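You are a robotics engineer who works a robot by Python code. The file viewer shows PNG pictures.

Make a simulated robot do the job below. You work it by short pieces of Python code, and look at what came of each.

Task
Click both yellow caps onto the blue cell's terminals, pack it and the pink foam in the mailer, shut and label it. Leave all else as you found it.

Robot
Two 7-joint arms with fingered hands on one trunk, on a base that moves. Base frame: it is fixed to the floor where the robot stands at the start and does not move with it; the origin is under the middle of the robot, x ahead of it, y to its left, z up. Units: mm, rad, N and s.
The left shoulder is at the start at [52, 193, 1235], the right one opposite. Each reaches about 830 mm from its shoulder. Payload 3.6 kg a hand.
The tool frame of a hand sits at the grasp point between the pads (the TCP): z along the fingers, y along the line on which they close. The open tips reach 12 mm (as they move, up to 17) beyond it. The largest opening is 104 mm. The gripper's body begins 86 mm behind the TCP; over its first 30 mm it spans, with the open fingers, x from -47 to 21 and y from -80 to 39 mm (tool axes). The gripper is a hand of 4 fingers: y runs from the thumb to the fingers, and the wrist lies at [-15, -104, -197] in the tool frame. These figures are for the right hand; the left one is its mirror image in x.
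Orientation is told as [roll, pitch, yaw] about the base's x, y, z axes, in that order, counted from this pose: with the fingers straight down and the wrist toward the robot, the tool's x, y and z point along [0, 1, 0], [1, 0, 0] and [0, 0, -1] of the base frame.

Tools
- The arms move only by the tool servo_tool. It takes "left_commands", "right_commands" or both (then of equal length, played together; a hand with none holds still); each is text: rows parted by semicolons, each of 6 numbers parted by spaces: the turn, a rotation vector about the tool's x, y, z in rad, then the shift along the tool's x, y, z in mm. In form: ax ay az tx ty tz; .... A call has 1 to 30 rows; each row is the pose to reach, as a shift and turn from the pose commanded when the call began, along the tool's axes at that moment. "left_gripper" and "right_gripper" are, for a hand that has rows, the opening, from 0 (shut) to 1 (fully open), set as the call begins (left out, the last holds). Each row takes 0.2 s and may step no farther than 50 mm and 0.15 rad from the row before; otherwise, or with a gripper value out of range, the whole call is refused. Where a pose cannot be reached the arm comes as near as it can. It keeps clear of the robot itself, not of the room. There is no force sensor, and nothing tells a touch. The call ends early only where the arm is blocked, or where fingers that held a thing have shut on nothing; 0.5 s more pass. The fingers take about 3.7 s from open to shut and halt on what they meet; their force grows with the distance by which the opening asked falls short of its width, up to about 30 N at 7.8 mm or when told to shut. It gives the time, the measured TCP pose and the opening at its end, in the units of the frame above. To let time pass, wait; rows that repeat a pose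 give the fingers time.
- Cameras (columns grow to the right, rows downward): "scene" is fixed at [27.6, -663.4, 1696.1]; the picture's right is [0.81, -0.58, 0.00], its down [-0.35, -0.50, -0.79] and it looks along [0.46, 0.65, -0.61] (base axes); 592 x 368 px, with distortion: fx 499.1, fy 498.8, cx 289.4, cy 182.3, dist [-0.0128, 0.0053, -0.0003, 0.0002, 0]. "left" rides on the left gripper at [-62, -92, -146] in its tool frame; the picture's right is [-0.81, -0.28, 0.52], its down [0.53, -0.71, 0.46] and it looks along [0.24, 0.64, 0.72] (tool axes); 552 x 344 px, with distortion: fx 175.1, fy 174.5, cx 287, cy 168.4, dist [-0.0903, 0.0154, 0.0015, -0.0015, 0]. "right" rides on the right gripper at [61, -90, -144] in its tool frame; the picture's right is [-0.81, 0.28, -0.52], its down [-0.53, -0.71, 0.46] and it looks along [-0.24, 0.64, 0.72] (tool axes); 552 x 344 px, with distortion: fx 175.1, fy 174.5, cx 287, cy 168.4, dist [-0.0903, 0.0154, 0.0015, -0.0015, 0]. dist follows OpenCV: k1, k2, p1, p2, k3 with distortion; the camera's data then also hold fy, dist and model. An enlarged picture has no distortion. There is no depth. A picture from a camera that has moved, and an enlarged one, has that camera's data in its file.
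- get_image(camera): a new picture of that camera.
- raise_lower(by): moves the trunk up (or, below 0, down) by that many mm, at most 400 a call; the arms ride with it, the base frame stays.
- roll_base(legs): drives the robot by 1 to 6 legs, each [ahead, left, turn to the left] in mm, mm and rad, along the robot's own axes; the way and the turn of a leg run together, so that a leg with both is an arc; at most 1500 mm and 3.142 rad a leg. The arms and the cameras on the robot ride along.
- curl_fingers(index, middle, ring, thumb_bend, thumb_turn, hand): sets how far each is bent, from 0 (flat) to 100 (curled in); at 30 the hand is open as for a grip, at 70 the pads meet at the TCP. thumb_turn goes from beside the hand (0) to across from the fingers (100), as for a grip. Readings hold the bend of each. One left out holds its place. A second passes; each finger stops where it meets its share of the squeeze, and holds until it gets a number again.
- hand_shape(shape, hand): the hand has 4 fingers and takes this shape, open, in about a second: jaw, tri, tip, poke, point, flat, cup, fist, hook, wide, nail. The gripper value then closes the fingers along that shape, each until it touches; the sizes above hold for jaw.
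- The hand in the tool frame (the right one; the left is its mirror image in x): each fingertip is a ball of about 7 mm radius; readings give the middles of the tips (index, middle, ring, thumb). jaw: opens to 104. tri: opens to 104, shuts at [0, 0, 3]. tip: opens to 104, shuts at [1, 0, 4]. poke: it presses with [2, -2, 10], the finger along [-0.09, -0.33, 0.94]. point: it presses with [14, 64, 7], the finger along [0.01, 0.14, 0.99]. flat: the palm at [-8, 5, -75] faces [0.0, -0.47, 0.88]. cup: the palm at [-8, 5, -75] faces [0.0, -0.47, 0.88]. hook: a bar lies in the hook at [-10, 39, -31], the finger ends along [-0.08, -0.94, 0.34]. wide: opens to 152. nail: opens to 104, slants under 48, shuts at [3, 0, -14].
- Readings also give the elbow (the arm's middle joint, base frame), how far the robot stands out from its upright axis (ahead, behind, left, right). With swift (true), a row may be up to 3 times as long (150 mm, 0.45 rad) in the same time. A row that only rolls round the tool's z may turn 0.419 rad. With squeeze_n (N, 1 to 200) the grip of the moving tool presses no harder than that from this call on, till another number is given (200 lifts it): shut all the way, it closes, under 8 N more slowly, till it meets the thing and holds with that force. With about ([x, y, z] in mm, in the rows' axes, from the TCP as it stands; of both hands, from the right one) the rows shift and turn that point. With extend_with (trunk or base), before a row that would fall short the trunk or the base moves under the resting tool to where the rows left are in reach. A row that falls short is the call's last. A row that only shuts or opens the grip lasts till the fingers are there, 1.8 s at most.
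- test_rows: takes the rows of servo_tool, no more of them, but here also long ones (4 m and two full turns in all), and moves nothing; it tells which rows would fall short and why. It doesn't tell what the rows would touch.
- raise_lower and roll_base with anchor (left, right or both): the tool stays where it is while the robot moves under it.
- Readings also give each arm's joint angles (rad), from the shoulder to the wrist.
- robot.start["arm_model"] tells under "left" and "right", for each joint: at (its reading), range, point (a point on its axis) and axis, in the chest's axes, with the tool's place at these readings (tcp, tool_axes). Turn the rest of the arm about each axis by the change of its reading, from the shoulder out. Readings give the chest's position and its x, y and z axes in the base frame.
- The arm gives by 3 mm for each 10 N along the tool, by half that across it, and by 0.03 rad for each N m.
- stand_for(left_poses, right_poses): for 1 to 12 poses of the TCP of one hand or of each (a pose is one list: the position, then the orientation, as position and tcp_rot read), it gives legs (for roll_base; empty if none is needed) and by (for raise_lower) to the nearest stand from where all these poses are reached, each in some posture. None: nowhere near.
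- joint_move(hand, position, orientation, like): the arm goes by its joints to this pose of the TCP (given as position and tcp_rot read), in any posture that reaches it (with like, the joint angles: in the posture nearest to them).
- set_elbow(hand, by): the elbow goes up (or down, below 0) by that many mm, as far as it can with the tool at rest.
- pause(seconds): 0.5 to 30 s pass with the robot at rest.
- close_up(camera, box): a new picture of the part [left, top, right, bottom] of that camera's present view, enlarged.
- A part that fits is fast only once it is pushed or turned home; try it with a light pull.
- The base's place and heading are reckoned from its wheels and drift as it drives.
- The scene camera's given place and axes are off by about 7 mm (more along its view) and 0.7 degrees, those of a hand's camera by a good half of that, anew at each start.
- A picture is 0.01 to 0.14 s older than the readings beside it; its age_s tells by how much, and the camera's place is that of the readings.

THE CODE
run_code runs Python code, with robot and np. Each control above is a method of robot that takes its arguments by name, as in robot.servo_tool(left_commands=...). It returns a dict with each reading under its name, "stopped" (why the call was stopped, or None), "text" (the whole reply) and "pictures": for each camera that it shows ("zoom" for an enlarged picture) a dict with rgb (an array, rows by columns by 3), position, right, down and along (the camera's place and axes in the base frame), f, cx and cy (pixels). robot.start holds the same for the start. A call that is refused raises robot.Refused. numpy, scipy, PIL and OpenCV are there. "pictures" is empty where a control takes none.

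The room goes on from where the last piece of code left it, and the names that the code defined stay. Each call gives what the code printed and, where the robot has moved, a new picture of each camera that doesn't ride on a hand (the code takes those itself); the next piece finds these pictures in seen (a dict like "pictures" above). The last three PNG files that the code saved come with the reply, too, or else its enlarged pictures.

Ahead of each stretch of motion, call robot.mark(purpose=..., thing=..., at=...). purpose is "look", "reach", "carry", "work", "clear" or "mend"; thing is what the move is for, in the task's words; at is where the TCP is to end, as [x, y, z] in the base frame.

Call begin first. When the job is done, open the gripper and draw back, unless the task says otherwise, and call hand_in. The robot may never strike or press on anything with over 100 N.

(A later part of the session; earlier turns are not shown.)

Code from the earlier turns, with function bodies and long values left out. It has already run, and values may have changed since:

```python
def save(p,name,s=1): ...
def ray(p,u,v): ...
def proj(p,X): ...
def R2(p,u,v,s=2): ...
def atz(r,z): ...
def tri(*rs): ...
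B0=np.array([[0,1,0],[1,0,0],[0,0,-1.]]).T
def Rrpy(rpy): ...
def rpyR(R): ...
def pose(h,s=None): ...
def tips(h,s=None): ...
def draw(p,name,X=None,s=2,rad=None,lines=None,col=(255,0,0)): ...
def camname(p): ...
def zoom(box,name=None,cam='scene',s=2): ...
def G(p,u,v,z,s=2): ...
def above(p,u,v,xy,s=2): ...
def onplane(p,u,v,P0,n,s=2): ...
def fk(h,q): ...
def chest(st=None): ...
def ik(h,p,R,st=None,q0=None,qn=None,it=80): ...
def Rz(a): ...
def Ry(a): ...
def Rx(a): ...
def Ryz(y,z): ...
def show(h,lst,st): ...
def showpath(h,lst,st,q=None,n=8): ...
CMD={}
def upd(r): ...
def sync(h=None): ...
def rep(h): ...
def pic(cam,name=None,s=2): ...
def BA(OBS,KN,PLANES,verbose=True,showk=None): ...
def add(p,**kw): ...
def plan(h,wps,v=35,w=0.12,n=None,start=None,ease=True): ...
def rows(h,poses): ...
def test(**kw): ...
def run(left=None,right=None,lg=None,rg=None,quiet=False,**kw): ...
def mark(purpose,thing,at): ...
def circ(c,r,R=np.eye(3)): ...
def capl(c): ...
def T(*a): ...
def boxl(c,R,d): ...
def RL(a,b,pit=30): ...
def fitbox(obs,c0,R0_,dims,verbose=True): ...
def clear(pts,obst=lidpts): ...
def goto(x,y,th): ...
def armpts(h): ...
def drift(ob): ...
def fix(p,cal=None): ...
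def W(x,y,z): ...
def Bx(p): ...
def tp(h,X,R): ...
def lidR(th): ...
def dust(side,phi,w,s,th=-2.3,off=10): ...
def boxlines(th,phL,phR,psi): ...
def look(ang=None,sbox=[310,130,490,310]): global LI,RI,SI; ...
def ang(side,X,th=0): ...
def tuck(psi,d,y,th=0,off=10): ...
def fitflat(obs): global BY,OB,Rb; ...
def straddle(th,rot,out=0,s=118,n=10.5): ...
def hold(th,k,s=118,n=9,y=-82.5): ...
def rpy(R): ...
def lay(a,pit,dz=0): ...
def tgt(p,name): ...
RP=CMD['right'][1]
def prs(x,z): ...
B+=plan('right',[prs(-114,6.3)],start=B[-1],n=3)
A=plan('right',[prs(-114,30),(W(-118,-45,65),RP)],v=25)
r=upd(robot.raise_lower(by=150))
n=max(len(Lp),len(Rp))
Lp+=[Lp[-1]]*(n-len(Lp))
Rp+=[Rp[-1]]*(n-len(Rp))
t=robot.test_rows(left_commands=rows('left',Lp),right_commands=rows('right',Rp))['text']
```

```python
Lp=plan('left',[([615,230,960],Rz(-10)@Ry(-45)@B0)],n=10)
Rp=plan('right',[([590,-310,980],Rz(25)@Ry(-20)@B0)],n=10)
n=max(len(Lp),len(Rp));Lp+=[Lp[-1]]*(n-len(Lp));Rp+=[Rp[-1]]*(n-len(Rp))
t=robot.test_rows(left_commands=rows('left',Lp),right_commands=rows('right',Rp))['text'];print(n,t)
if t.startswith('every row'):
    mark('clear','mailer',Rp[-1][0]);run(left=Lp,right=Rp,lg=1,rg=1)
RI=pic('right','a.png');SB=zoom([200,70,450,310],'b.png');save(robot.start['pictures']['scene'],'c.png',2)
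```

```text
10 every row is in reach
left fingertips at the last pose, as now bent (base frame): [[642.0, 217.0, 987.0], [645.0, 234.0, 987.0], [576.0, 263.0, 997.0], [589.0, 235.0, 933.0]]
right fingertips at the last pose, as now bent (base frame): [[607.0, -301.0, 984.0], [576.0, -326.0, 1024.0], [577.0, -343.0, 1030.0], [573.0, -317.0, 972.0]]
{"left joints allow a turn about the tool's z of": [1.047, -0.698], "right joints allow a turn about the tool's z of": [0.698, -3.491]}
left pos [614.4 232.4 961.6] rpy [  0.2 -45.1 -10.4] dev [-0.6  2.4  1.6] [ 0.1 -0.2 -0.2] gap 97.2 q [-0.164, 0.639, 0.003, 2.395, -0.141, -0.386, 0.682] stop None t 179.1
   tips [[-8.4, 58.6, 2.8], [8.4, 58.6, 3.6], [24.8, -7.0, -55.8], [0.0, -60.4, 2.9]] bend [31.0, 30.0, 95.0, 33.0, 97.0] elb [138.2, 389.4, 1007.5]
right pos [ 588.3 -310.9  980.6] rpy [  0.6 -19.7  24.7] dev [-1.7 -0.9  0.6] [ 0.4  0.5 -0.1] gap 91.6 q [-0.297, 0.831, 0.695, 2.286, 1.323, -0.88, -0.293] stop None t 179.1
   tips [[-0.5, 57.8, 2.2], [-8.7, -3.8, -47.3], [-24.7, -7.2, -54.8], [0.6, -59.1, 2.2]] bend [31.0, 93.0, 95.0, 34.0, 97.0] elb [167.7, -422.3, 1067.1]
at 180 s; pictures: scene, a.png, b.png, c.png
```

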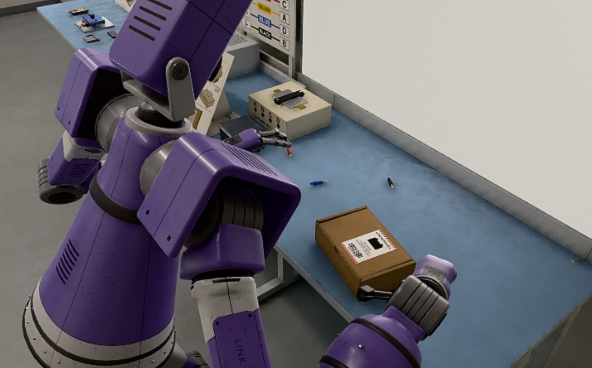

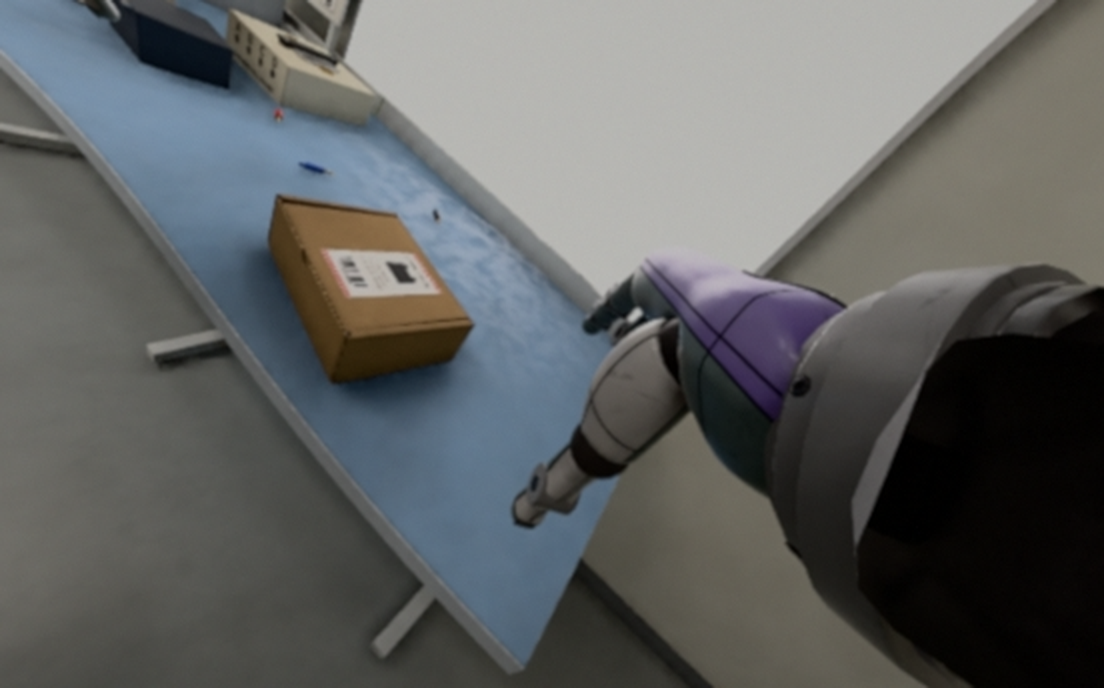

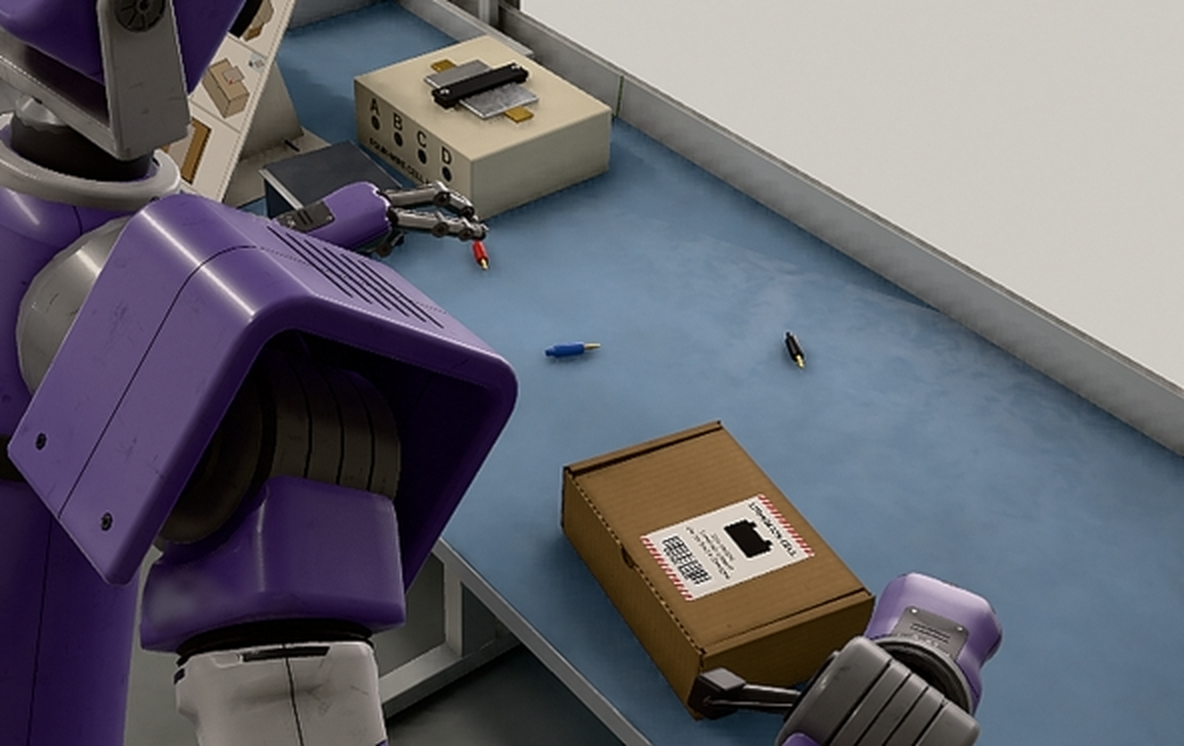

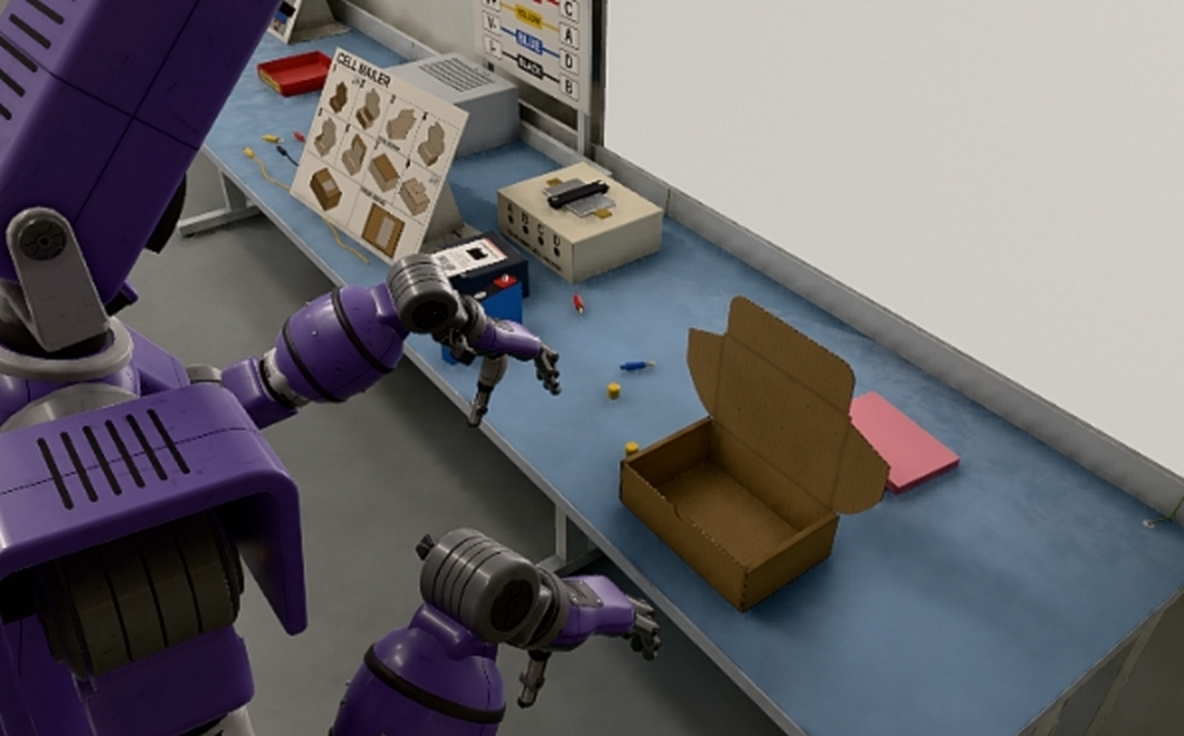

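Request:
hand_in()

```text
Handed in.
```

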